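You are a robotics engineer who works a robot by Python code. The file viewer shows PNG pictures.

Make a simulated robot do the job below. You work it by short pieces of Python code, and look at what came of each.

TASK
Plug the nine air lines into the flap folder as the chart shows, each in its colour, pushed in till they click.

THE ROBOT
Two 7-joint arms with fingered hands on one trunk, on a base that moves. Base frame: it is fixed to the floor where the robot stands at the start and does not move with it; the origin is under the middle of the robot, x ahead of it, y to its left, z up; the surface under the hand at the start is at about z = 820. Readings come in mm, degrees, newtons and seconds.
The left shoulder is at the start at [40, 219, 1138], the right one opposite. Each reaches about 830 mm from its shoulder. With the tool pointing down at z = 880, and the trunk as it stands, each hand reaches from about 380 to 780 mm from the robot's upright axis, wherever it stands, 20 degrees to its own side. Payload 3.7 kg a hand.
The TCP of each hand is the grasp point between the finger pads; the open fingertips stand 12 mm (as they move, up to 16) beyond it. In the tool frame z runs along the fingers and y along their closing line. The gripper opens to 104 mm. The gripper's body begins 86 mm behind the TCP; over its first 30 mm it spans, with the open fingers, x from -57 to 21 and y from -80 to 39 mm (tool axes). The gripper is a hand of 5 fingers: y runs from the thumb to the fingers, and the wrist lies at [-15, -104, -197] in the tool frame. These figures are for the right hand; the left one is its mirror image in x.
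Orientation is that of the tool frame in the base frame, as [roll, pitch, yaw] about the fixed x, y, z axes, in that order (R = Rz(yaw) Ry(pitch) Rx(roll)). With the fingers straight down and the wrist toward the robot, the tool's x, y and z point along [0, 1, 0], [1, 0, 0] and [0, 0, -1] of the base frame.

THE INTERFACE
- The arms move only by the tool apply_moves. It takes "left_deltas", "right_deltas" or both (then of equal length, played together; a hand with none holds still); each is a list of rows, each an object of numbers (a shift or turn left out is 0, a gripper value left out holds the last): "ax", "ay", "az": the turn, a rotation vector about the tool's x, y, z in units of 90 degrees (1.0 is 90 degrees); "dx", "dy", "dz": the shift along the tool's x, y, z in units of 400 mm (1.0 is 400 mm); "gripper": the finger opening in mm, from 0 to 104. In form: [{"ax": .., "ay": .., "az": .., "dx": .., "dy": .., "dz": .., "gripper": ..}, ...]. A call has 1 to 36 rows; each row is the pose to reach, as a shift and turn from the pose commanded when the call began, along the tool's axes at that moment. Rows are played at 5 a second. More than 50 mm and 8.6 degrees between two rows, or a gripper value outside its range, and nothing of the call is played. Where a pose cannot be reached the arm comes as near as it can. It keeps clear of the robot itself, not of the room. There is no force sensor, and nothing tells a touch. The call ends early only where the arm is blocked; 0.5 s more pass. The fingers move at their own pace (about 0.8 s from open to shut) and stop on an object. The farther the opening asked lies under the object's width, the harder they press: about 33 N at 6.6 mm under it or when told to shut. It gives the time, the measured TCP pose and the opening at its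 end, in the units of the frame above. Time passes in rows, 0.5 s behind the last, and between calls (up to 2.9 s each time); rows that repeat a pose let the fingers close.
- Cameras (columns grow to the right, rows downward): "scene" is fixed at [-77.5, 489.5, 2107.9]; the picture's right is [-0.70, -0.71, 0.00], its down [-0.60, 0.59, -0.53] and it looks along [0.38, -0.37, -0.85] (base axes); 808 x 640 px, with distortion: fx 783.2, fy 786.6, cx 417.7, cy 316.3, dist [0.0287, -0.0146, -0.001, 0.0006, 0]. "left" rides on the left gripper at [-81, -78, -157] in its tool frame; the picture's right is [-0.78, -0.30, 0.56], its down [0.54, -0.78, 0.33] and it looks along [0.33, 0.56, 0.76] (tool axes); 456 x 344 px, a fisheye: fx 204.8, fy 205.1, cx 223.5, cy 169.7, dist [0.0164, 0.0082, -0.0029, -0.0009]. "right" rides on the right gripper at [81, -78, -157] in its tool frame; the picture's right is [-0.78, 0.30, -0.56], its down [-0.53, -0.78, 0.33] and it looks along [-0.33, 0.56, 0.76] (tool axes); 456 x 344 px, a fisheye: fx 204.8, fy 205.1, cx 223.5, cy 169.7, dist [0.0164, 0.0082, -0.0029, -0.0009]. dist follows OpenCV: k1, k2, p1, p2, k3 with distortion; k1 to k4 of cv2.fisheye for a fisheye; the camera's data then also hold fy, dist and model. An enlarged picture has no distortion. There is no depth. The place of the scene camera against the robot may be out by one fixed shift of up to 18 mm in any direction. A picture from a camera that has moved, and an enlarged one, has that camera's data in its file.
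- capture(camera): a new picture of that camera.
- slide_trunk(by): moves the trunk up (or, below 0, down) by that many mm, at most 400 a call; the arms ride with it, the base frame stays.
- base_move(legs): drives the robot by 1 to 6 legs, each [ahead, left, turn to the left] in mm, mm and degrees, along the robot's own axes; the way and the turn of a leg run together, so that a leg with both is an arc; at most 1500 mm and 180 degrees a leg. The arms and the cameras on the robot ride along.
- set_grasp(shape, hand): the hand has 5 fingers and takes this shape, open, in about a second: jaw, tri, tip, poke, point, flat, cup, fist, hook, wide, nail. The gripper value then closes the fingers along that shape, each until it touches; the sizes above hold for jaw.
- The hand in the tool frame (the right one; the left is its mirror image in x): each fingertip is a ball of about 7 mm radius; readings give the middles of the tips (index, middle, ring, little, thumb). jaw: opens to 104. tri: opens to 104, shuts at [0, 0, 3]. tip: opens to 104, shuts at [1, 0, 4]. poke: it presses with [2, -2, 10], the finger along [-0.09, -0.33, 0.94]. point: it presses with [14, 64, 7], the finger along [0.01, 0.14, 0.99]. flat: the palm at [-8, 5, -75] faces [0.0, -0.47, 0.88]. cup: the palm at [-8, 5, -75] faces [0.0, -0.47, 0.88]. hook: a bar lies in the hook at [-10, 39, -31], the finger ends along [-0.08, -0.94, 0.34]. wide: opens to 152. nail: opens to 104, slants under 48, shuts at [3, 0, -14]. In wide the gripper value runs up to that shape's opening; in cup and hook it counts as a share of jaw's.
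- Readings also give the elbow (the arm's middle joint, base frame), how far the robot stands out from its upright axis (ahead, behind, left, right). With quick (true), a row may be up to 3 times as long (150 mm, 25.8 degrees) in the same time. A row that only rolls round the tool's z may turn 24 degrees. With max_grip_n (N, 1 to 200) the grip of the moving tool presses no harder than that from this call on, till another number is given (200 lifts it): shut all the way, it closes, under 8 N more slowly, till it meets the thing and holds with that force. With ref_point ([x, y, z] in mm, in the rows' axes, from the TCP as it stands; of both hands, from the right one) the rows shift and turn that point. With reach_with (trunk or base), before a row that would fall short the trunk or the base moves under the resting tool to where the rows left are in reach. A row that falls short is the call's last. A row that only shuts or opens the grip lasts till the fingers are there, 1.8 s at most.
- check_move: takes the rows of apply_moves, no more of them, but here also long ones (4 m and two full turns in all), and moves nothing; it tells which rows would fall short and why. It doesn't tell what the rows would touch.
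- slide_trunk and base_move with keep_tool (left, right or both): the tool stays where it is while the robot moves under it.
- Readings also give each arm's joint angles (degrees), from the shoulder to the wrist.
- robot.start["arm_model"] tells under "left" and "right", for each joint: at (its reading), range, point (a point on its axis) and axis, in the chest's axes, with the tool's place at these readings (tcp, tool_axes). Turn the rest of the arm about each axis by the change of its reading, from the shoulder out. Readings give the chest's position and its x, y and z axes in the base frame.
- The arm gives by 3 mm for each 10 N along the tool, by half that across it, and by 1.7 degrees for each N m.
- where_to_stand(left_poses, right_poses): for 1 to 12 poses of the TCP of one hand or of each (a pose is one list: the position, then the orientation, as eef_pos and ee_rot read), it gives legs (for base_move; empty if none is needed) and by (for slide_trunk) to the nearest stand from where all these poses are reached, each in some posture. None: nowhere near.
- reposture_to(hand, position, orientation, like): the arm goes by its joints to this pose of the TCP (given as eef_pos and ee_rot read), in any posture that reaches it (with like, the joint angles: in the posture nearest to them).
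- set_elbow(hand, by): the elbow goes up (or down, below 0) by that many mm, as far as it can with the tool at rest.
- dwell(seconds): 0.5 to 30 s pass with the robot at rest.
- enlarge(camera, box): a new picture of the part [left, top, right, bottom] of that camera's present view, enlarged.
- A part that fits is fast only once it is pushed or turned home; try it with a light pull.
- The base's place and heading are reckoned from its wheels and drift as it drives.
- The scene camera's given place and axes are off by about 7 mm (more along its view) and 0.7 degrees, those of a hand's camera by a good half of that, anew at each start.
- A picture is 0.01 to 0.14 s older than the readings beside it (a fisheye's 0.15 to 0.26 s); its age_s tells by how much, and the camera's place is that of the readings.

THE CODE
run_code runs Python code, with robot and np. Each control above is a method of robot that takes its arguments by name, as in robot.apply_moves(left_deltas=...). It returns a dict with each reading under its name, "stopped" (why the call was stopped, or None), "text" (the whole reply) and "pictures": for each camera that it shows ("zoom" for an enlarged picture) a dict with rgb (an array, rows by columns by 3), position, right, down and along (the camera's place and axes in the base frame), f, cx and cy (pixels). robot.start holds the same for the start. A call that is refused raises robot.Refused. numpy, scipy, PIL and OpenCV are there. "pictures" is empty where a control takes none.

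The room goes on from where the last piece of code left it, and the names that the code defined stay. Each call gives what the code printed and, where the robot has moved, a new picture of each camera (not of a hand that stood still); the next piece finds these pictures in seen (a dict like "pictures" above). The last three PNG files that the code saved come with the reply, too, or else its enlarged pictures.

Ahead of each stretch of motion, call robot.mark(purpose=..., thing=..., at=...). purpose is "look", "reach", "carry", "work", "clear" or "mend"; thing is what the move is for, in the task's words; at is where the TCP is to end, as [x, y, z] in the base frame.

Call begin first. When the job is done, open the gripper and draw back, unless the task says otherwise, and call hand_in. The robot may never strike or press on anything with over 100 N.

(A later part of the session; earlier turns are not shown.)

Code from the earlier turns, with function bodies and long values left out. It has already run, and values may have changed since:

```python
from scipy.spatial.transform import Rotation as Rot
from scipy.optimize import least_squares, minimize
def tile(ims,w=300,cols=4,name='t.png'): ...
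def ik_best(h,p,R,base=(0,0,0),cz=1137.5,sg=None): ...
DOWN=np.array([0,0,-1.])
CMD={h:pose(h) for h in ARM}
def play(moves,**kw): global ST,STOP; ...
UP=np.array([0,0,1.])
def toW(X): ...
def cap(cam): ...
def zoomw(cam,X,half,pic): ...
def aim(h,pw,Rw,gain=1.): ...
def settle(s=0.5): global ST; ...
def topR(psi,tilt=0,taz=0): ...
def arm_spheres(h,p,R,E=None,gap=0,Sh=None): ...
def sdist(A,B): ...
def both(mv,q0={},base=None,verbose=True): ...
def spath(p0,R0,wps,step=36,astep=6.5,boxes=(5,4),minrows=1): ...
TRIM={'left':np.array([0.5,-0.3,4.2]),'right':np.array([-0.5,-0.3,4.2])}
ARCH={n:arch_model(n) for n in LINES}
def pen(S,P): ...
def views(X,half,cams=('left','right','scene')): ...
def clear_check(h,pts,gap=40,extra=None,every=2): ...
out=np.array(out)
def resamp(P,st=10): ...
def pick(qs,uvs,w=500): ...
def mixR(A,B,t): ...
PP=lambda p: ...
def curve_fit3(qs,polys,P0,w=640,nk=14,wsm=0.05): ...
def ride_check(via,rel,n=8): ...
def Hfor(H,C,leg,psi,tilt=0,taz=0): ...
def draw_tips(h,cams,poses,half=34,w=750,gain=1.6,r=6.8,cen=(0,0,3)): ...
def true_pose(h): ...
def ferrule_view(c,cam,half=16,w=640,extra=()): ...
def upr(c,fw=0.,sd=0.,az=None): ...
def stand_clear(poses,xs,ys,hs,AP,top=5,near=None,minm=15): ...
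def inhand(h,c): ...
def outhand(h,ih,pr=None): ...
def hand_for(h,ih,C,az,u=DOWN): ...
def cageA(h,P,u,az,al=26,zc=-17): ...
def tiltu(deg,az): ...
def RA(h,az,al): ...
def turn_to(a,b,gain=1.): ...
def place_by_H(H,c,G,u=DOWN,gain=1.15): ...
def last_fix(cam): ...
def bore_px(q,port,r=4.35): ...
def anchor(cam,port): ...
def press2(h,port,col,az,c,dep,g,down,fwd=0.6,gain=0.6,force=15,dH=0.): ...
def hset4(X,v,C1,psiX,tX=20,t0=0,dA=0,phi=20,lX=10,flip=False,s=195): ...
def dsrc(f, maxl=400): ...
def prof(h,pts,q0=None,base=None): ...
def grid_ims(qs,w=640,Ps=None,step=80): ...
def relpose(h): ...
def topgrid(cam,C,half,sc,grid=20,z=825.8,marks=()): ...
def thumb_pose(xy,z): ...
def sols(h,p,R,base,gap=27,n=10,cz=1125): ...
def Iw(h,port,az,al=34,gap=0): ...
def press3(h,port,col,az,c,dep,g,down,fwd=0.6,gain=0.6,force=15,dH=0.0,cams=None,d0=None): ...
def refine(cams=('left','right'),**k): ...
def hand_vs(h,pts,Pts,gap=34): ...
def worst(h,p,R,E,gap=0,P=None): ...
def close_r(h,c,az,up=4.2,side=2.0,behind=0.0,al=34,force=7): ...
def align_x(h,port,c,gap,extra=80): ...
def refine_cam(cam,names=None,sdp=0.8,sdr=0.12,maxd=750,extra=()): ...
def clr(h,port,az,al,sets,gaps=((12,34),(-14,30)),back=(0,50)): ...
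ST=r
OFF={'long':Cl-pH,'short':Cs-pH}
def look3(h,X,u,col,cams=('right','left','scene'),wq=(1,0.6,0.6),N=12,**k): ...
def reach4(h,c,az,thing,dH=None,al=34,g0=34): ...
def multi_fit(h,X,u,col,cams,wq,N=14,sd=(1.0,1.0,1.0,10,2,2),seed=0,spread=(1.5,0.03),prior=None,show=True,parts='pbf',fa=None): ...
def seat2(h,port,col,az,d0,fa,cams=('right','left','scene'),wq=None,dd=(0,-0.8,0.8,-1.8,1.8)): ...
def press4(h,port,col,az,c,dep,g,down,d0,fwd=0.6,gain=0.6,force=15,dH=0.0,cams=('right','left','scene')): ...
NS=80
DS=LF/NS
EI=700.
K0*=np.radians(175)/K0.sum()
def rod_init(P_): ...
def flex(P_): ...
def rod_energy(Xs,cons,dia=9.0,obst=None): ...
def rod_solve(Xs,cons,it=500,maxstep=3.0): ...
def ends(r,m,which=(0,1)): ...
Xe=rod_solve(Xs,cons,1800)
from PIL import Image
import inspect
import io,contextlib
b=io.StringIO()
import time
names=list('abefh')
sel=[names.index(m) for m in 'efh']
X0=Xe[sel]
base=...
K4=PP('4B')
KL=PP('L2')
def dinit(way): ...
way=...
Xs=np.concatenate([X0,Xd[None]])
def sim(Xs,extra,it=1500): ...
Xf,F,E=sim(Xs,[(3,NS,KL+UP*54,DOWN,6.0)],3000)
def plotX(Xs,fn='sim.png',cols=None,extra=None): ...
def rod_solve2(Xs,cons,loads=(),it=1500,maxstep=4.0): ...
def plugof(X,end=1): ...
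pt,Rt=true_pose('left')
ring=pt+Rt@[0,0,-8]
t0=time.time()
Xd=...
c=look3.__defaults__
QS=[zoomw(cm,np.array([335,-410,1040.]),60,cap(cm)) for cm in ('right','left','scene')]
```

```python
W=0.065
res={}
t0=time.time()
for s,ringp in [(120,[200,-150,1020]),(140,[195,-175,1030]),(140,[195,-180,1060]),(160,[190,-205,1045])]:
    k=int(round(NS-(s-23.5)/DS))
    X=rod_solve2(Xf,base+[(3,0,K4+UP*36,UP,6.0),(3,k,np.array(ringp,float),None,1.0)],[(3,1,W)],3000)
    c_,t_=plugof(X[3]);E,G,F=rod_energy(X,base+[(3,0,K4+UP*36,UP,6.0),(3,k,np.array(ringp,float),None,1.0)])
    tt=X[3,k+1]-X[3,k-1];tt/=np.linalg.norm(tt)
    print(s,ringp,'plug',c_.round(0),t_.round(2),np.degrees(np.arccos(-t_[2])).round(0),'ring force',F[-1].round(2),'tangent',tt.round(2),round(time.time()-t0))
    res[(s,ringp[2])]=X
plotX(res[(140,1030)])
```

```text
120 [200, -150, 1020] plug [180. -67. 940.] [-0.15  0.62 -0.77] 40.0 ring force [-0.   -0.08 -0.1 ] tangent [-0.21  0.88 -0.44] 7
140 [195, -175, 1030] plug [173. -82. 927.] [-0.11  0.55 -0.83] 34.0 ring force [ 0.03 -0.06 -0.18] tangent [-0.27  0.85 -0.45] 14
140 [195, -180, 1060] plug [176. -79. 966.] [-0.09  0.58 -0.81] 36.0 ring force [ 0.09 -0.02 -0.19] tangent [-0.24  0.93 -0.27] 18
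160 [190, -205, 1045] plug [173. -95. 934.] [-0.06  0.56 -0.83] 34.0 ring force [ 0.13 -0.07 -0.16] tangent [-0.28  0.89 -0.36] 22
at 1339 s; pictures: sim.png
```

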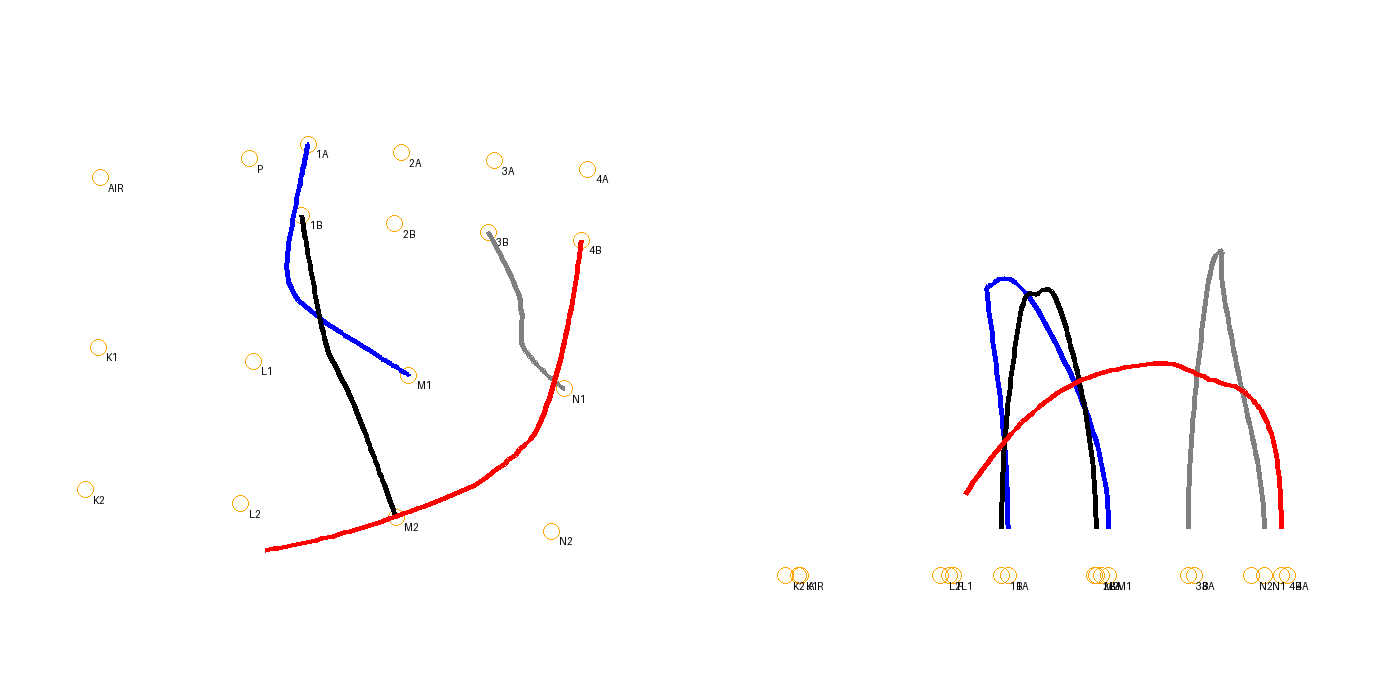

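```python
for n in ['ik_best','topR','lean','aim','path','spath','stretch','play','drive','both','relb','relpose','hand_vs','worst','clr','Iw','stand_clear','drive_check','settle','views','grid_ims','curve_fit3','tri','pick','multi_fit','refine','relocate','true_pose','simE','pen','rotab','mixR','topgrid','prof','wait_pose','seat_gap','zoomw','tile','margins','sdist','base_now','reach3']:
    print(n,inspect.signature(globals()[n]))
for n in ['topR','lean','both','drive','hand_vs','worst','clr','Iw','wait_pose','ik_best','views','grid_ims','curve_fit3','pick','tri','rotab']:
    print('###');dsrc(globals()[n])
```

```text
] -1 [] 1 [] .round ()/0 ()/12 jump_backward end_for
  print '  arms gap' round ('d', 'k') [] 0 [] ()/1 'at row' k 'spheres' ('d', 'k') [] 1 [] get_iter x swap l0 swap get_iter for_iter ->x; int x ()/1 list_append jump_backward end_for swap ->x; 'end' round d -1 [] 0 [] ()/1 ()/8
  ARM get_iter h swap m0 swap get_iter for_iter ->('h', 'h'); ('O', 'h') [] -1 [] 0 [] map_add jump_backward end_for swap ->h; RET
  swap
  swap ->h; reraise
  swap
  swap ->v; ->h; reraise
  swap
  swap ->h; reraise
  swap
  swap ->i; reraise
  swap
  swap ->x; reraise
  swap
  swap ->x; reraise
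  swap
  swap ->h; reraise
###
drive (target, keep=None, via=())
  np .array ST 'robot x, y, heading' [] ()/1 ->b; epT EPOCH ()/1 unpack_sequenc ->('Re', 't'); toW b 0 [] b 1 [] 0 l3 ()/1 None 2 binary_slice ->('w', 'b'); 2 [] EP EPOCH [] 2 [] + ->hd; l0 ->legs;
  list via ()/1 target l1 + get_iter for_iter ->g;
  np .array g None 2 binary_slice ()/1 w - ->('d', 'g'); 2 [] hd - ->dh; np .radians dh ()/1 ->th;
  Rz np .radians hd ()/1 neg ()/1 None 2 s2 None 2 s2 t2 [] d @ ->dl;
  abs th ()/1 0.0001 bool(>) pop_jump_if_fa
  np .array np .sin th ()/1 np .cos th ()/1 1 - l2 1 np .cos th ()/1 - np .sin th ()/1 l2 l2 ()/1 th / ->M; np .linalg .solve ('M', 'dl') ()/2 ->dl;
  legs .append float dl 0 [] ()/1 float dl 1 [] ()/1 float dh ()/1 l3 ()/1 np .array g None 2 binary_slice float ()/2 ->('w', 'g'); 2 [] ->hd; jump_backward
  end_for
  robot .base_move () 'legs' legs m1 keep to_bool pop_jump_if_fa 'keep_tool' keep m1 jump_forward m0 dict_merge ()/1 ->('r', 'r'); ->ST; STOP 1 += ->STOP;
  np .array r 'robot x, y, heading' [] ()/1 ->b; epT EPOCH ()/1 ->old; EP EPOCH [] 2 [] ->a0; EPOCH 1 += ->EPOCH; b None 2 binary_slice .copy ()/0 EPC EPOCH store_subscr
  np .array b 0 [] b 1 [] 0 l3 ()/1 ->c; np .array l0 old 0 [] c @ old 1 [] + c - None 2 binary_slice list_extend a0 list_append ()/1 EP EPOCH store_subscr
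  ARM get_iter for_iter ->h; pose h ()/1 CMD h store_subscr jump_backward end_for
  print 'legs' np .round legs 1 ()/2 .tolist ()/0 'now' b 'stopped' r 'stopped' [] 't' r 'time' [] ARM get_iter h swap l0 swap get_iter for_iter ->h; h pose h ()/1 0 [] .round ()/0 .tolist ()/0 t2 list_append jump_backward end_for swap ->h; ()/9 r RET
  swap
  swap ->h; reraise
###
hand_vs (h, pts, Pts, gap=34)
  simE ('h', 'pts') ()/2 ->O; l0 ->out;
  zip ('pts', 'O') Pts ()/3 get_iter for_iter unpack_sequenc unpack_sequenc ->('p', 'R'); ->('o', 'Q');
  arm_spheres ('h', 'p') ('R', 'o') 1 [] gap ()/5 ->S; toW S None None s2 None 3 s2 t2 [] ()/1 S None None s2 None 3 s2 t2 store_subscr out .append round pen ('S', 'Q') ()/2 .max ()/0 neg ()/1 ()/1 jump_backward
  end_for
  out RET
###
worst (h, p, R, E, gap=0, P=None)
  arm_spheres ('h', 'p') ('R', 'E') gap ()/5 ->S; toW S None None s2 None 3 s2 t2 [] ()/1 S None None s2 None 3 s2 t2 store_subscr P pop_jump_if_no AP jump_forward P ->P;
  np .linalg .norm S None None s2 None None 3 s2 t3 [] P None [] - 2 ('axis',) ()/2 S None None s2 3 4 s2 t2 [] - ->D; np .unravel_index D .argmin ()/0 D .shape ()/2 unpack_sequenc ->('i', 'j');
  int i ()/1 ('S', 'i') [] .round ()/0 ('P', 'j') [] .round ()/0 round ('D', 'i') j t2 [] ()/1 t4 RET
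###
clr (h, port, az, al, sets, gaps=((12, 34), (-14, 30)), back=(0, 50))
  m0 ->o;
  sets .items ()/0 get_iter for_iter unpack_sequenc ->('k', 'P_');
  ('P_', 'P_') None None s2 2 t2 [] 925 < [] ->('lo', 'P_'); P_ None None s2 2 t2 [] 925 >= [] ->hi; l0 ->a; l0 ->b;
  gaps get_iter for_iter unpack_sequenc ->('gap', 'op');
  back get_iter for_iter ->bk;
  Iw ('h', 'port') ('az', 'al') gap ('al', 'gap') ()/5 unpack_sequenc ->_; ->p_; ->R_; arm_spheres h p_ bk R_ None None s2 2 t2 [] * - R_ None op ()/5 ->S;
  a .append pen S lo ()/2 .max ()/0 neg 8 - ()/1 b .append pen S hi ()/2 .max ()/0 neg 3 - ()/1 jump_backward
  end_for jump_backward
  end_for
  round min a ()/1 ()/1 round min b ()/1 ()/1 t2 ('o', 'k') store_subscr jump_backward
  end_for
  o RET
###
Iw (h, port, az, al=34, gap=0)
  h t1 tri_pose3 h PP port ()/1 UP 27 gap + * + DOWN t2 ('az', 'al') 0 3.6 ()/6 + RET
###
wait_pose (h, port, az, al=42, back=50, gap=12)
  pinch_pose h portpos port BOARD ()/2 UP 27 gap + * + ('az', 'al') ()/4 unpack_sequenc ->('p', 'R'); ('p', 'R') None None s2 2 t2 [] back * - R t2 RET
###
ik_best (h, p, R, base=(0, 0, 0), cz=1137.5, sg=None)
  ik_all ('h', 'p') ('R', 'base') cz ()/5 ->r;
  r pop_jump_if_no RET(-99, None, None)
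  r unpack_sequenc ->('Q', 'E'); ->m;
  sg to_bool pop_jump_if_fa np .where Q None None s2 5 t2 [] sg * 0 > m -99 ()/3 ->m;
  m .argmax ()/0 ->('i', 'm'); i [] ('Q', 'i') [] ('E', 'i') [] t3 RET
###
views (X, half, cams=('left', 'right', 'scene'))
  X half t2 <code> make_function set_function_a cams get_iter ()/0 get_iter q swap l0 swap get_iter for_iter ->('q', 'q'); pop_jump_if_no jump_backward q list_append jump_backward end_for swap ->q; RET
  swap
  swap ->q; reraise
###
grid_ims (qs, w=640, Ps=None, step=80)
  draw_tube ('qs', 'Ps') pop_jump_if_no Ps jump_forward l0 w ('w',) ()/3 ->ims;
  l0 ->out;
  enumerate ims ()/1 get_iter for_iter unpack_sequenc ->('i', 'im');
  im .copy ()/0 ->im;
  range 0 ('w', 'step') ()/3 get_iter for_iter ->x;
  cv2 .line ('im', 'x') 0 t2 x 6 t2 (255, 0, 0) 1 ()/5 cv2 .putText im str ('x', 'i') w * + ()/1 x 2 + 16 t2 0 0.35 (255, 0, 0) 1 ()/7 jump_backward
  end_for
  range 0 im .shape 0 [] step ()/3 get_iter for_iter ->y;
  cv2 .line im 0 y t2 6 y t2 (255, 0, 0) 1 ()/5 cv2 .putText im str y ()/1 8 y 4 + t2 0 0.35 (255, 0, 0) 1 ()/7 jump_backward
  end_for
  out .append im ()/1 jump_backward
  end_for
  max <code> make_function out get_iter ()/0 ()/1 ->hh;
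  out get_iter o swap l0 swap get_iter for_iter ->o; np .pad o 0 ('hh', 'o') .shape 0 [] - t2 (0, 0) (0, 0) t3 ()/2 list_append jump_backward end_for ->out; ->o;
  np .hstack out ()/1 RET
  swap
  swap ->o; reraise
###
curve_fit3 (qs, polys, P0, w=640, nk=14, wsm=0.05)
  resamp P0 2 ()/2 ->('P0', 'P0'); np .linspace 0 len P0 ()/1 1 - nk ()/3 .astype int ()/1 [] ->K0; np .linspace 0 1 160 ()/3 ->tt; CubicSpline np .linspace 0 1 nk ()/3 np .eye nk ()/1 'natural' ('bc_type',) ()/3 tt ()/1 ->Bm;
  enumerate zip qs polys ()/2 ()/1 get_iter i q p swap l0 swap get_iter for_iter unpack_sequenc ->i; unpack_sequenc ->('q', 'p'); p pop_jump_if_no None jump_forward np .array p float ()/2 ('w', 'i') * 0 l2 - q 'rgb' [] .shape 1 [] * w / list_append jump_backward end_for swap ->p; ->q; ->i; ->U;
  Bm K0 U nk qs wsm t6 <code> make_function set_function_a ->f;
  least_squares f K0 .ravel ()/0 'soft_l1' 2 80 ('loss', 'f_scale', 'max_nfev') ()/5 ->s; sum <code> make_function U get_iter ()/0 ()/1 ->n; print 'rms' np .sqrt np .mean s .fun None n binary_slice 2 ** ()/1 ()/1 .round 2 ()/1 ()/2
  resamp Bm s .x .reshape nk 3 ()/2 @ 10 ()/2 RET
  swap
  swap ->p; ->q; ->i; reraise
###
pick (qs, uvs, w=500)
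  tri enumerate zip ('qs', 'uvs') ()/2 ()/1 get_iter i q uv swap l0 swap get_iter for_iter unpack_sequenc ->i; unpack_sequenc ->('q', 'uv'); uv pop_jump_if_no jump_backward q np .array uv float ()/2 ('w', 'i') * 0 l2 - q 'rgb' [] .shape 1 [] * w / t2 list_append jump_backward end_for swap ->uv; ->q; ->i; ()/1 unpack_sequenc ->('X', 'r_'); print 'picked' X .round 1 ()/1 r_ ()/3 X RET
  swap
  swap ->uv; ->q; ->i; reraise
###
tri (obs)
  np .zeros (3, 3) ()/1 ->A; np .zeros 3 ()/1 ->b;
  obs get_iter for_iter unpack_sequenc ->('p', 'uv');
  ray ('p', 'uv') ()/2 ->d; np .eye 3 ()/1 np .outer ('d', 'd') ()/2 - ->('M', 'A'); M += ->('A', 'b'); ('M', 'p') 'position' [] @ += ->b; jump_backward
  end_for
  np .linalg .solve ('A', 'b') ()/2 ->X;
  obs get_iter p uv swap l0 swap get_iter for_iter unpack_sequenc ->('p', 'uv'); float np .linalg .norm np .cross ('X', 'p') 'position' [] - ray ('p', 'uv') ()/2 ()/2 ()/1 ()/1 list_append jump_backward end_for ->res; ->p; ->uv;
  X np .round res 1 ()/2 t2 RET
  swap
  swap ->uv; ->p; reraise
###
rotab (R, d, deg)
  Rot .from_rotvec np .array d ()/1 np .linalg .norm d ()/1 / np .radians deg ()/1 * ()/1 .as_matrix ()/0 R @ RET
at 1339 s; pictures: none, as the robot has not moved
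```

```python
for n in ['topR','lean','relb','relpose','aim','stand_clear','sdist','base_now','play','spath','mixR']:
    print('###');dsrc(globals()[n])
```

```text
###
  hv psi ()/1 ->y; np .array np .cross y DOWN ()/2 y DOWN l3 ()/1 .T ->R;
  Rot .from_rotvec np .cross UP hv taz ()/1 ()/2 np .radians tilt ()/1 * ()/1 .as_matrix ()/0 R @ RET
###
  Rot .from_rotvec np .cross UP hv az ()/1 ()/2 np .radians deg ()/1 * ()/1 .as_matrix ()/0 R @ RET
###
  np .array ST 'robot x, y, heading' [] ()/1 ->b; Rz np .radians b 2 [] ()/1 ()/1 ->Rb; np .r_ b None 2 binary_slice 0 t2 [] Rb np .array p float ()/2 @ + ('Rb', 'R') @ t2 RET
###
  np .array ST 'robot x, y, heading' [] ()/1 ->b; Rz np .radians b 2 [] ()/1 ()/1 ->Rb; CMD h [] unpack_sequenc ->('p', 'R');
  Rb .T p np .r_ b None 2 binary_slice 0 t2 [] - @ Rb .T R @ t2 RET
###
  true_pose h ()/1 unpack_sequenc ->('pt', 'Rt'); CMD h [] unpack_sequenc ->('pc', 'Rc'); epT EPOCH ()/1 unpack_sequenc ->('Re', 't');
  ('pc', 'Re') .T ('pw', 'pt') - @ + Re .T Rw @ Rt .T @ Re @ Rc @ t2 RET
###
  l0 ->out;
  xs get_iter for_iter ->x;
  ys get_iter for_iter ->y;
  x 55 0.087 y * + bool(>) pop_jump_if_tr np .hypot x LEG_L 0 [] - y LEG_L 1 [] - ()/2 315 bool(<) pop_jump_if_tr np .hypot x 100 - y 810 + ()/2 325 bool(<) pop_jump_if_fa jump_backward
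  hs get_iter for_iter ->hd;
  l0 ->m; l0 ->cl;
  poses get_iter for_iter unpack_sequenc ->('h', 'p'); ->R;
  ik_best ('h', 'p') R ('x', 'y') hd t3 -1 ('sg',) ()/5 unpack_sequenc ->mm; ->Q; ->E; m .append mm ()/1
  mm minm bool(<) pop_jump_if_fa jump_forward
  cl .append pen arm_spheres ('h', 'p') R E 20 ()/5 22 None binary_slice AP ()/2 .max ()/0 neg ()/1 jump_backward
  end_for
  len cl ()/1 len poses ()/1 bool(==) pop_jump_if_tr jump_backward out .append min min m ()/1 40 ()/2 0.3 min min cl ()/1 60 ()/2 * + near pop_jump_if_no 0.02 np .hypot ('x', 'near') 0 [] - ('y', 'near') 1 [] - ()/2 * jump_forward 0 - ('x', 'y') hd t3 np .round m ()/1 .astype int ()/1 .tolist ()/0 np .round cl ()/1 .astype int ()/1 .tolist ()/0 t4 ()/1 jump_backward
  end_for jump_backward
  end_for jump_backward
  end_for
  out .sort <code> make_function ('key',) ()/1
  out None top binary_slice get_iter for_iter ->o; print '  ' o 1 None binary_slice ()/2 jump_backward end_for
  out RET
###
  np .linalg .norm A None None s2 None None 3 s2 t3 [] B None None None s2 None 3 s2 t3 [] - 2 ('axis',) ()/2 A None None s2 None 3 t3 [] - B None None None s2 3 t3 [] - ->d; np .unravel_index d .argmin ()/0 d .shape ()/2 ->('i', 'd'); i [] i t2 RET
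###
  r copy to_bool pop_jump_if_tr ST ->r; np .array r 'robot x, y, heading' [] ()/1 l0 (0.6, -1.3, 0) list_extend - r 'chest position' [] 2 [] t2 RET
###
  max <code> make_function moves .values ()/0 get_iter ()/0 ()/1 ->n; m0 ->mv;
  moves .items ()/0 get_iter for_iter unpack_sequenc ->h; unpack_sequenc ->('pts', 'g');
  hasattr g '__len__' ()/2 to_bool pop_jump_if_fa list g ()/1 jump_forward g l1 len pts ()/1 * ->g;
  list pts ()/1 pts -1 [] l1 n len pts ()/1 - * + ('g', 'g') -1 [] l1 n len g ()/1 - * + t2 ('mv', 'h') store_subscr jump_backward
  end_for
  int np .ceil n 36 / ()/1 ()/1 ->nch; int np .ceil ('n', 'nch') / ()/1 ()/1 ->per;
  range 0 ('n', 'per') ()/3 get_iter for_iter ->i;
  robot .apply_moves () m0 mv .items ()/0 get_iter h v swap m0 swap get_iter for_iter unpack_sequenc ->('h', 'v'); h '_deltas' + rows_of ('h', 'v') 0 [] ('i', 'i') per + binary_slice v 1 [] ('i', 'i') per + binary_slice ()/3 map_add jump_backward end_for swap ->v; ->h; dict_merge kw dict_merge ()/1 ->r;
  r ->ST; STOP 1 += ->STOP;
  mv .items ()/0 get_iter for_iter unpack_sequenc ->('h', 'v'); v 0 [] ('i', 'i') per + binary_slice -1 [] CMD h store_subscr jump_backward end_for
  mv get_iter h swap l0 swap get_iter for_iter ->h; np .linalg .norm pose h ()/1 0 [] CMD h [] 0 [] - ()/1 TOL bool(>) pop_jump_if_tr jump_backward h list_append jump_backward end_for ->bad; ->h;
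  r 'stopped' [] to_bool pop_jump_if_tr bad to_bool pop_jump_if_tr jump_backward
  print '!!' r 'text' [] ()/2 brief ('r', 'mv') ()/2
  mv get_iter for_iter ->h; pose h ()/1 CMD h store_subscr jump_backward end_for
  RuntimeError 'move stopped' ()/1 raise_varargs
  end_for
  brief r mv ()/2 r RET
  swap
  swap ->v; ->h; reraise
  swap
  swap ->h; reraise
###
  np .array p0 float ()/2 R0 t2 l1 path ('p0', 'R0') ('wps', 'step') 10 / astep 10 / False ('ease',) ()/6 + ->fine; len fine ()/1 1 - 10 / ->tot;
  max int np .ceil tot ()/1 ()/1 1 ()/2 ->n; np .ones n ()/1 ->v;
  boxes get_iter for_iter ->b; np .convolve v np .ones b ()/1 ()/2 ->v; jump_backward end_for
  np .cumsum v ()/1 v .sum ()/0 / len fine ()/1 1 - * ->u; np .array fine get_iter f swap l0 swap get_iter for_iter ->('f', 'f'); 0 [] list_append jump_backward end_for swap ->f; ()/1 ->P; Slerp np .arange len fine ()/1 ()/1 Rot .from_matrix fine get_iter f swap l0 swap get_iter for_iter ->('f', 'f'); 1 [] list_append jump_backward end_for swap ->f; ()/1 ()/2 ->fr;
  u get_iter t k swap l0 swap get_iter for_iter ->t; np .array range 3 ()/1 get_iter k swap l0 swap get_iter for_iter ->k; np .interp t np .arange len fine ()/1 ()/1 P None None s2 k t2 [] ()/3 list_append jump_backward end_for swap ->k; ()/1 fr min t len fine ()/1 1 - ()/2 ()/1 .as_matrix ()/0 t2 list_append jump_backward end_for swap ->k; ->t; RET
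  swap
  swap ->f; reraise
  swap
  swap ->f; reraise
  swap
  swap ->k; reraise
  swap
  swap ->k; ->t; reraise
###
  Slerp 0 1 l2 Rot .from_matrix ('A', 'B') l2 ()/1 ()/2 t ()/1 .as_matrix ()/0 RET
at 1339 s; pictures: none, as the robot has not moved
```

```python
def ringpose(h,P,d,phi,rel=0,zc=-17):
    d=np.array(d,float);d/=np.linalg.norm(d)
    z=DOWN-(DOWN@d)*d;z/=np.linalg.norm(z)
    x=d if h=='right' else -d
    R=np.array([x,np.cross(z,x),z]).T
    # phi>0: wrist goes to the thumb side
    a=np.radians(phi);z2=np.cos(a)*R[:,2]+np.sin(a)*R[:,1]
    b=np.radians(rel);z3=np.cos(b)*z2+np.sin(b)*d;d3=np.cos(b)*d-np.sin(b)*z2
    x=d3 if h=='right' else -d3
    R=np.array([x,np.cross(z3,x),z3]).T
    return np.array(P,float)-R[:,2]*zc,R
def fullT(X):
    c_,t_=plugof(X);return resamp(np.vstack([c_,X[::-1]]),10)
RLp=np.array([290,-372,1140.])
Xd=dinit([K4+UP*36,K4+[-10,-5,130],RLp+[50,12,-15],RLp,RLp+[-70,-12,-20],RLp+[-120,-20,-90]])[None]
kL=int(round(NS-171/DS))
cons=[(0,0,K4+UP*36,UP,6.0),(0,kL,RLp,None,1.0)]
Xh=rod_solve2(Xd,cons,[(0,1,W)],4500)[0];Th=fullT(Xh)
print(plugof(Xh),rod_energy(Xh[None],cons)[2][-1]);print(Th[[8,10,12,14,16,18,20,22]].round(0))
RLh=topR(-75,15,100);pLh=RLp-RLh@[0,0,-8]
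for phi in (30,50,70):
  for rel in (-20,0,20):
    d=Th[11]-Th[14];pR,RR=ringpose('right',(Th[12]+Th[13])/2,d,phi,rel)
    print(phi,rel,'gap',round(sdist(arm_spheres('left',pLh,RLh,None,0),arm_spheres('right',pR,RR,None,34))[0]),'z',RR[:,2].round(2),[round(ik_best('right',pR,RR,b,sg=-1)[0]) for b in [(-99,-529,8),(-170,-450,0),(-178,-350,0),(-178,-277,0)]])
print('left',[round(ik_best('left',pLh,RLh,b,sg=-1)[0]) for b in [(-99,-529,8),(-170,-450,0),(-178,-350,0),(-178,-277,0)]])
print(ST['left_joints'] if 'left_joints' in ST else [k for k in ST])
```

```text
(array([ 203.43285936, -388.60914198,  968.81090048]), array([-0.2901623 , -0.05211306, -0.95555746])) [ 0.03052239  0.00856503 -0.19184493]
[[ 228. -384. 1045.]
 [ 236. -383. 1063.]
 [ 245. -381. 1081.]
 [ 254. -379. 1098.]
 [ 266. -377. 1115.]
 [ 279. -374. 1130.]
 [ 294. -371. 1143.]
 [ 311. -368. 1152.]]
30 -20 gap 39 z [ 0.77  0.63 -0.1 ] [7, 19, 18, 20]
30 0 gap 41 z [ 0.65  0.63 -0.42] [11, 24, 23, 25]
30 20 gap 22 z [ 0.45  0.56 -0.69] [21, 35, 33, 34]
50 -20 gap 37 z [0.55 0.84 0.  ] [18, 33, 21, 14]
50 0 gap 39 z [ 0.41  0.86 -0.31] [21, 35, 29, 24]
50 20 gap 20 z [ 0.22  0.78 -0.59] [30, 44, 37, 30]
70 -20 gap 36 z [0.27 0.95 0.14] [33, 22, 16, 12]
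70 0 gap 35 z [ 0.12  0.98 -0.17] [23, 21, 19, 16]
70 20 gap 15 z [-0.05  0.89 -0.46] [34, 30, 23, 16]
left [38, 45, 50, 44]
['stopped', 'text', 'time', 'left_eef_pos', 'left_ee_rot', 'left_finger_gap', 'left_shape', 'left_fingertips', 'left_joint angles', 'left_elbow', 'right_eef_pos', 'right_ee_rot', 'right_finger_gap', 'right_shape', 'right_fingertips', 'right_joint angles', 'right_elbow', 'trunk travel left (down, up)', 'robot x, y, heading', 'stands out', 'chest position', 'chest axes', 'pictures']
at 1339 s; pictures: none, as the robot has not moved
```

```python
AP=np.vstack([ARCH[m] for m in 'abefh'])
pF,RF=ringpose('right',[205,-175,1050],[-0.1,0.92,-0.3],40,-10)
print(RF.round(2))
uT=np.array([-0.05,0.57,-0.82]);uT/=np.linalg.norm(uT)
for az in (130,145,160,175):
  for al in (22,34):
    _,pI,RI=Iw('left','L2',az,al,3.5);_,pI2,RI2=Iw('left','L2',az,al,-14)
    Q=turn_to(DOWN,uT,1.0)
    cG=np.array([200,-70,950.]);pG=cG+Q@(pI-(KL+UP*30.5));RG=Q@RI
    SF=arm_spheres('right',pF,RF,None,0)
    print(az,al,'arch',round(-pen(arm_spheres('left',pI2,RI2,None,34),AP).max()),round(-pen(arm_spheres('left',pG,RG,None,34),AP).max()),'hands',round(sdist(arm_spheres('left',pI,RI,None,0),SF)[0]),round(sdist(arm_spheres('left',pG,RG,None,34),SF)[0]),'low',round((lambda S:(S[:,2]-S[:,3]).min())(arm_spheres('left',pI2,RI2,None,0))),
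      [(round(ik_best('left',pI,RI,b,sg=-1)[0]),round(ik_best('left',pG,RG,b,sg=-1)[0])) for b in [(-178,-350,0),(-178,-277,0),(-230,-277,0),(-230,-200,0),(-280,-200,0)]])
print('right',[round(ik_best('right',pF,RF,b,sg=-1)[0]) for b in [(-178,-350,0),(-178,-277,0),(-230,-277,0),(-230,-200,0),(-280,-200,0)]],round(-pen(arm_spheres('right',pF,RF,None,0),AP).max()))
print(ST['left_joint angles'],ST['right_joint angles'],ST['chest position'],ST['stands out'])
```

```text
[[ 0.01  0.74  0.67]
 [ 0.9   0.28 -0.33]
 [-0.43  0.61 -0.66]]
130 22 arch 23 52 hands 92 45 low 862 [(17, 27), (20, 20), (20, 32), (24, 29), (23, 41)]
130 34 arch 18 57 hands 84 32 low 893 [(28, 27), (33, 22), (32, 34), (38, 32), (37, 45)]
145 22 arch 46 66 hands 81 37 low 862 [(22, 15), (23, 9), (27, 19), (26, 17), (33, 28)]
145 34 arch 44 69 hands 78 24 low 893 [(31, 16), (22, 11), (32, 22), (27, 21), (38, 33)]
160 22 arch 65 75 hands 68 13 low 862 [(21, 4), (12, -2), (21, 8), (16, 7), (25, 18)]
160 34 arch 61 73 hands 66 17 low 893 [(21, 6), (12, 1), (21, 12), (17, 12), (27, 23)]
175 22 arch 61 74 hands 50 -24 low 862 [(11, -5), (3, -10), (11, 0), (7, 1), (17, 11)]
175 34 arch 60 65 hands 40 -12 low 893 [(10, -3), (3, -6), (12, 4), (8, 6), (19, 16)]
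right [-4, 3, 8, 15, 19] 6
[97.8, 36.9, -58.3, 79.8, 96.9, -80.2, -7.2] [77.7, 8.0, -80.8, 52.9, 131.1, -72.4, -144.0] [-110.7, -518.2, 1126.9] [634.0, 364.0, 475.0, 315.0]
at 1339 s; pictures: none, as the robot has not moved
```

```python
_,pI,RI=Iw('left','L2',140,26,3.5)
Q=turn_to(DOWN,uT,1.0);pG=cG+Q@(pI-(KL+UP*30.5));RG=Q@RI
stands=[(-230,-350,0),(-230,-277,0),(-280,-277,0),(-280,-200,0),(-300,-350,0),(-260,-400,15),(-280,-300,10),(-260,-150,-10)]
print('left',[(round(ik_best('left',pI,RI,b,sg=-1)[0]),round(ik_best('left',pG,RG,b,sg=-1)[0])) for b in stands])
for phi in (25,45,60):
  for rel in (-10,10,25):
    pF,RF=ringpose('right',[205,-175,1050],[-0.1,0.92,-0.3],phi,rel)
    SF=arm_spheres('right',pF,RF,None,0)
    print(phi,rel,[round(ik_best('right',pF,RF,b,sg=-1)[0]) for b in stands],'arch',round(-pen(SF,AP).max()),'hands',round(sdist(arm_spheres('left',pG,RG,None,34),SF)[0]))
pR,RR=ringpose('right',(Th[12]+Th[13])/2,Th[11]-Th[14],50,0)
print('handover',[(round(ik_best('left',pLh,RLh,b,sg=-1)[0]),round(ik_best('right',pR,RR,b,sg=-1)[0])) for b in stands])
```

```text
left [(24, 30), (29, 24), (28, 35), (34, 33), (23, 43), (20, 36), (26, 46), (26, 20)]
25 -10 [1, 11, 14, 23, 2, 7, 16, 24] arch 7 hands 38
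25 10 [12, 23, 26, 27, 14, 19, 29, 24] arch 11 hands 54
25 25 [20, 25, 34, 23, 22, 28, 29, 22] arch 11 hands 60
45 -10 [3, 6, 13, 17, 6, 6, 12, 18] arch 6 hands 34
45 10 [13, 19, 25, 19, 17, 16, 25, 17] arch 12 hands 51
45 25 [23, 18, 26, 17, 26, 27, 22, 16] arch 17 hands 61
60 -10 [7, 12, 19, 18, 10, 12, 14, 21] arch 6 hands 33
60 10 [18, 21, 29, 18, 21, 22, 25, 16] arch 12 hands 51
60 25 [26, 17, 25, 16, 29, 31, 21, 16] arch 17 hands 62
handover [(49, 31), (39, 28), (32, 32), (18, 24), (39, 36), (27, 31), (18, 30), (29, 16)]
at 1339 s; pictures: none, as the robot has not moved
```

```python
ARCH_d_guess=ARCH.pop('d',None)
pR,RR=ringpose('right',(Th[12]+Th[13])/2,Th[11]-Th[14],50,12)
pc,Rc=CMD['right']
w1=(pc-Rc[:,2]*75,Rc)
tR=aim('right',pR-RR[:,2]*75,RR)
w2=(np.array([w1[0][0]-45,w1[0][1]-50,w1[0][2]+45]),mixR(Rc,tR[1],0.4))
ptsR=spath(pc,Rc,[w1,w2,tR],step=26,astep=5)
pl,Rl=CMD['left']
tL=aim('left',pLh,RLh)
ptsL=spath(pl,Rl,[((pl+tL[0])/2+[0,-12,18],mixR(Rl,tL[1],0.5)),tL],step=22,astep=4)
print(len(ptsR),len(ptsL))
mv={'right':(ptsR,34),'left':(ptsL,None)}
q=both(mv)
clear_check('right',ptsR,34);clear_check('left',ptsL,0)
# distance of right hand to the hanging plug along the way
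n=len(ptsR);out=[]
for i in range(n):
    f_=min(1,(i+1)/len(ptsL));k=min(i,len(ptsL)-1)
    fr=np.linalg.norm(ptsL[k][0]-pl)/np.linalg.norm(tL[0]-pl)
    cP=np.array([335,-410,1040.])*(1-fr)+plugof(Xh)[0]*fr
    S=arm_spheres('right',toW(ptsR[i][0]),ptsR[i][1],None,34)
    out.append(round(-pen(S,np.array([cP+UP*z for z in range(-27,90,8)])).max()))
print(out)
```

```text
20 15
Traceback (most recent call last):
  File "code535", line 13, in <module>
    q=both(mv)
  File "code88", line 32, in both
    O={h:simE(h,P[h],q0.get(h),base) for h in ARM}
         ~~~~^^^^^^^^^^^^^^^^^^^^^^^
  File "code88", line 23, in simE
    for p,R in pts:
        ^^^
ValueError: too many values to unpack (expected 2)
at 1339 s; pictures: none, as the robot has not moved
```

```python
q=both({'right':ptsR,'left':ptsL})
clear_check('right',ptsR,34) if False else None
ARCH['d']=np.array([[0,0,0.]])
clear_check('right',ptsR,34);clear_check('left',ptsL,0)
n=len(ptsR);out=[]
for i in range(n):
    k=min(i,len(ptsL)-1)
    fr=np.linalg.norm(ptsL[k][0]-pl)/np.linalg.norm(tL[0]-pl)
    cP=np.array([335,-410,1040.])*(1-fr)+plugof(Xh)[0]*fr
    S=arm_spheres('right',toW(ptsR[i][0]),ptsR[i][1],None,34)
    out.append(round(-pen(S,np.array([cP+UP*z for z in range(-27,90,8)])).max()))
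print(out)
```

```text
right 20 rows; min margin 18 end 18 jump 7 q [83, 47, -70, 126, 128, -29, -86] elbow [ 210. -914. 1105.]
left 15 rows; min margin 36 end 39 jump 3 q [87, 48, -54, 105, 119, -76, -21] elbow [  90.  -42. 1129.]
  arms gap 47 at row 13 spheres [2, 17] end 55
right (tube, chart/knob, lowest): [(-56, 176, 898), (-62, 189, 911), (-76, 218, 937), (-97, 261, 963), (-107, 307, 990), (-110, 348, 1020), (-124, 388, 1033), (-133, 419, 1040), (-135, 434, 1044), (-136, 438, 1045)]
left (tube, chart/knob, lowest): [(-57, 298, 1116), (-54, 306, 1115), (-51, 325, 1110), (-52, 351, 1104), (-53, 375, 1094), (-55, 387, 1079), (-57, 392, 1071), (-58, 393, 1069)]
[43, 41, 39, 38, 41, 41, 54, 69, 79, 80, 75, 67, 61, 59, 56, 55, 57, 59, 61, 61]
at 1339 s; pictures: none, as the robot has not moved
```

```python
robot.mark(purpose='reach',thing='black line 4B-L2, free end (hand-over to the right hand)',at=tR[0].tolist())
ptsL2=[CMD['left']]*2+ptsL
play({'right':(ptsR,[34]*8+list(np.linspace(34,44,len(ptsR)-8))),'left':(ptsL2,None)})
r=robot.set_grasp(shape='tip',hand='right');ST=r
print(r['right_finger_gap'],r['right_shape'])
settle(0.5)
refine(('left','right'))
QS=views(np.array([250,-382,1070.]),135)
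Image.fromarray(grid_ims(QS,Ps=[Th])).save('t.png')
```

```text
t 1344.0 stopped None
right [ 216.3 -421.2 1113.7] err [0.1 0.8 0.9] [-0.2  0.   0.1] gap 41.8 tips [9.3, 28.9, 3.5] [-0.3, -30.6, 2.9] q [89, 47, -77, 127, 135, -25, -92] elbow [208.9, -917.3, 1128.5] cz 1128.4
left [ 278.  -369.3 1130.7] err [ 0.  -0.1  0.2] [-0.   0.3 -0. ] gap 0.0 tips [-2.3, 2.7, 4.4] [-1.7, -3.8, 4.1] q [84, 47, -49, 105, 117, -78, -19] elbow [98.3, -49.3, 1119.1] cz 1128.4
94.8 tip
left fix [ 0.2  -1.84 -0.72 -0.06 -0.04 -0.06] ['N2', 'N1', '3B', '3A'] worst 0.08
right fix [-0.94  3.45  3.23 -0.03  0.05 -0.12] ['4A', 'N2', 'N1', '3B', '2B', '2A'] worst 0.19
at 1351 s; pictures: scene, right, left, t.png
```

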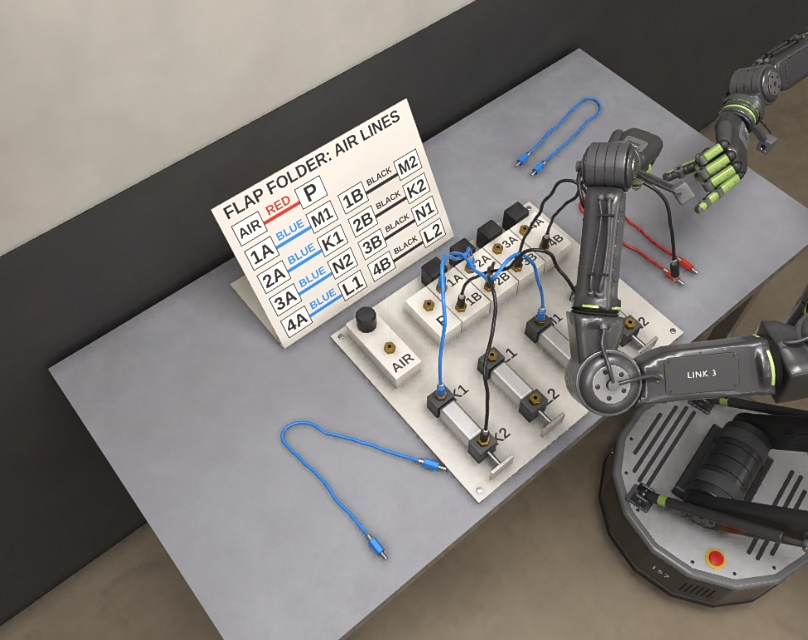

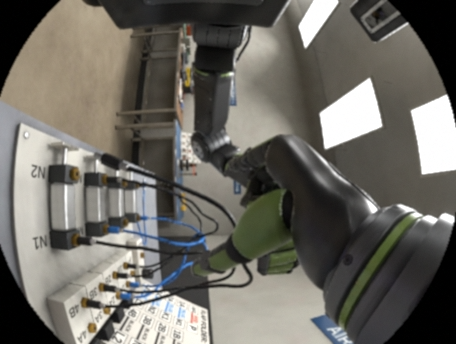

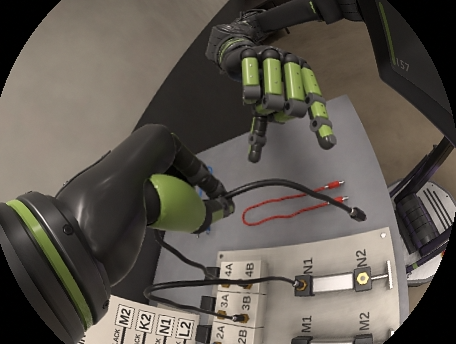

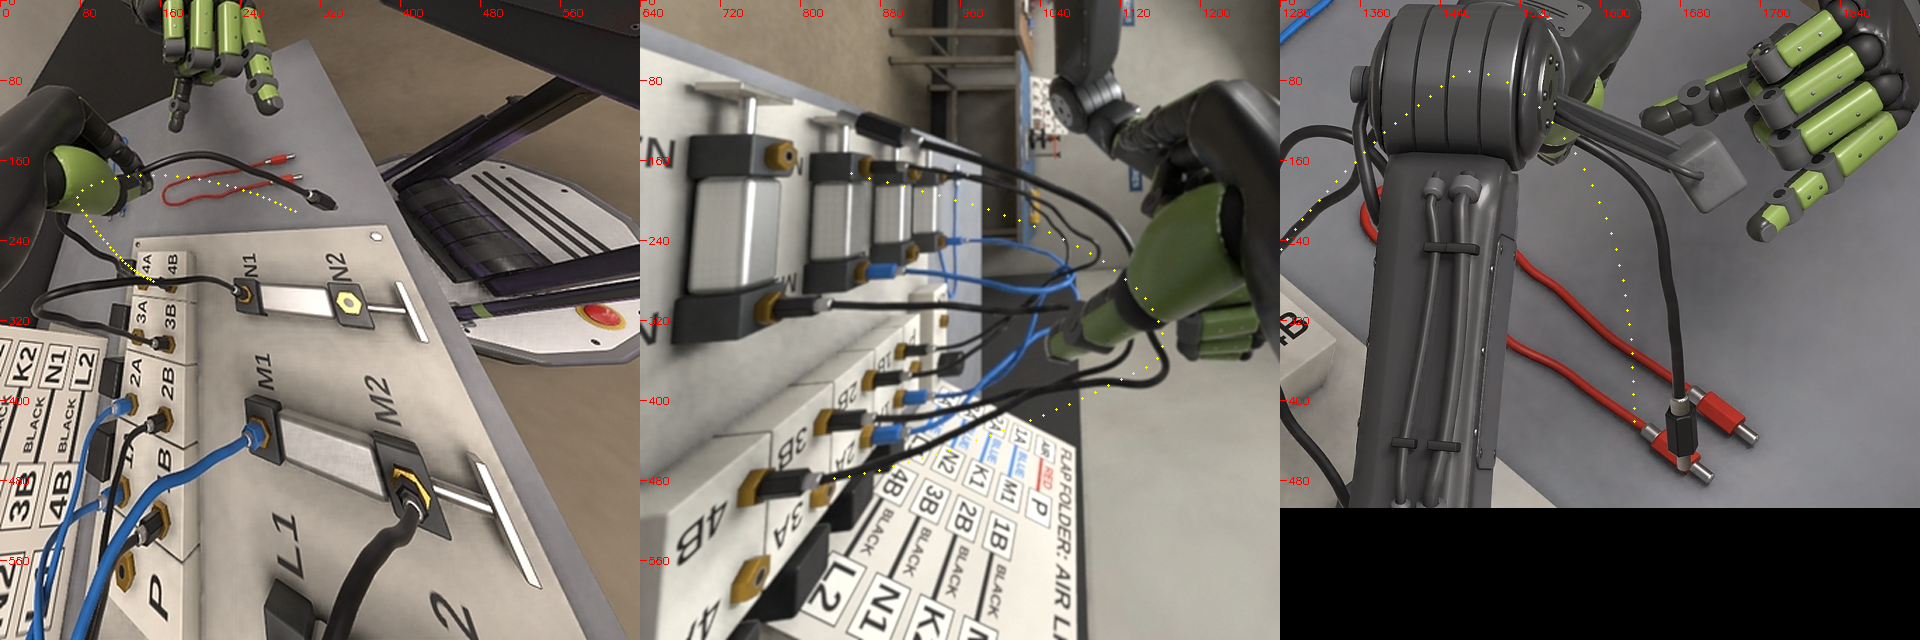

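```python
polys=[[(321,201),(300,192),(270,176),(240,161),(205,154),(175,159),(150,171)],
[(883,128),(920,141),(980,158),(1040,178),(1090,202),(1120,228),(1130,250)],
[(1682,433),(1679,395),(1675,340),(1671,280),(1658,225),(1630,180),(1600,156),(1578,143)]]
Xc=pick(QS,[p[0] for p in polys],w=640)
pt,Rt=true_pose('left');ring=pt+Rt@[0,0,-8]
P0=np.array([Xc,Xc+[15,-5,50],Xc+[45,-5,110],ring+[-30,-15,-8],ring])
T=curve_fit3(QS,polys,P0,nk=7)
print(len(T),T.round(0).tolist(),ring)
Image.fromarray(grid_ims(QS,Ps=[T])).save('t.png')
for s in (11,12,13):
  for phi,rel in ((50,12),(50,0),(65,5)):
    d=T[s-2]-T[s+2];pR,RR=ringpose('right',T[s],d,phi,rel)
    print(s,phi,rel,'gap',round(sdist(arm_spheres('left',pt,Rt,None,0),arm_spheres('right',pR,RR,None,34))[0]),RR[:,2].round(2),round(ik_best('right',pR,RR,(-99,-529,8),sg=-1)[0]),round(ik_best('right',pR,RR,(-280,-277,0),sg=-1)[0]),np.degrees(Rot.from_matrix(RR@true_pose('right')[1].T).magnitude()).round(0))
```

```text
picked [ 177.6 -387.   985.8] [0.5 0.2 0.3]
rms 0.58
20 [[177.0, -387.0, 986.0], [181.0, -386.0, 995.0], [185.0, -386.0, 1004.0], [188.0, -385.0, 1014.0], [191.0, -385.0, 1023.0], [194.0, -384.0, 1033.0], [197.0, -383.0, 1042.0], [201.0, -383.0, 1052.0], [204.0, -383.0, 1061.0], [208.0, -383.0, 1070.0], [212.0, -384.0, 1079.0], [216.0, -384.0, 1088.0], [220.0, -384.0, 1097.0], [226.0, -384.0, 1106.0], [232.0, -384.0, 1114.0], [238.0, -383.0, 1121.0], [246.0, -382.0, 1127.0], [255.0, -380.0, 1132.0], [264.0, -378.0, 1134.0], [274.0, -375.0, 1136.0]] [ 289.92924942 -372.42342455 1139.82778093]
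11 50 12 gap 59 [ 0.5   0.73 -0.47] 10 38 14.0
11 50 0 gap 55 [ 0.61  0.74 -0.29] 6 31 22.0
11 65 5 gap 55 [ 0.38  0.89 -0.27] 16 27 14.0
12 50 12 gap 51 [ 0.44  0.75 -0.49] 13 38 11.0
12 50 0 gap 47 [ 0.56  0.77 -0.32] 9 32 19.0
12 65 5 gap 47 [ 0.32  0.9  -0.29] 19 29 13.0
13 50 12 gap 43 [ 0.36  0.77 -0.53] 17 34 10.0
13 50 0 gap 40 [ 0.49  0.79 -0.36] 12 33 15.0
13 65 5 gap 40 [ 0.25  0.92 -0.31] 23 26 13.0
at 1356 s; pictures: t.png
```

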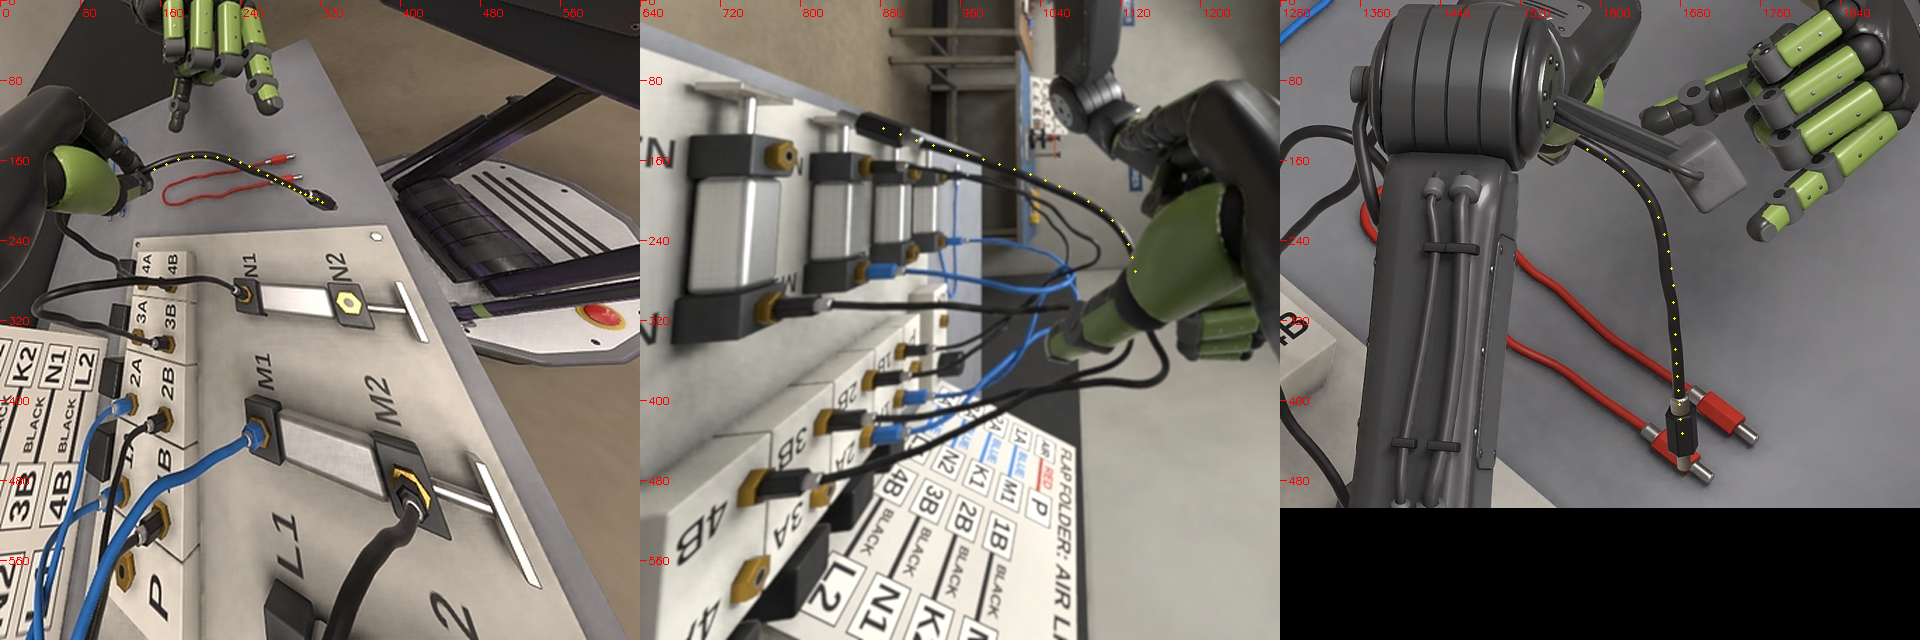

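```python
s=14;d=T[s-2]-T[s+2];pR,RR=ringpose('right',T[s],d,52,10,zc=-18)
print('gap',round(sdist(arm_spheres('left',pt,Rt,None,0),arm_spheres('right',pR,RR,None,40))[0]),RR[:,2].round(2),round(ik_best('right',pR,RR,(-99,-529,8),sg=-1)[0]))
t=aim('right',pR,RR);pc,Rc=CMD['right']
print('offset in tool',(t[1].T@(pc-t[0])).round(0))
pts=spath(pc,Rc,[(t[0]-t[1][:,2]*38,t[1]),t],step=14,astep=4,boxes=(3,3))
both({'right':pts})
robot.mark(purpose='reach',thing='black line 4B-L2, free end',at=t[0].tolist())
play({'right':(pts,list(np.linspace(70,40,len(pts))))})
settle(0.5)
pt2,Rt2=true_pose('right')
QS2=views(pt2+Rt2[:,2]*-12,55)
Image.fromarray(grid_ims(QS2,Ps=[T])).save('t.png')
```

```text
gap 31 [ 0.26  0.81 -0.53] 22
offset in tool [ 10. -22. -53.]
right 10 rows; min margin 17 end 22 jump 7 q [87, 37, -79, 122, 120, -17, -70] elbow [ 238. -869. 1118.]
  arms gap 32 at row 9 spheres [2, 12] end 32
t 1360.8 stopped None
right [ 224.  -362.8 1103.2] err [ 0.3  2.1 -0.3] [-0.3 -0.1  0.1] gap 38.1 tips [0.1, 26.9, 4.3] [-0.1, -27.6, 3.4] q [94, 37, -87, 122, 133, -12, -82] elbow [239.6, -870.0, 1148.0] cz 1131.4
at 1361 s; pictures: scene, right, t.png
```

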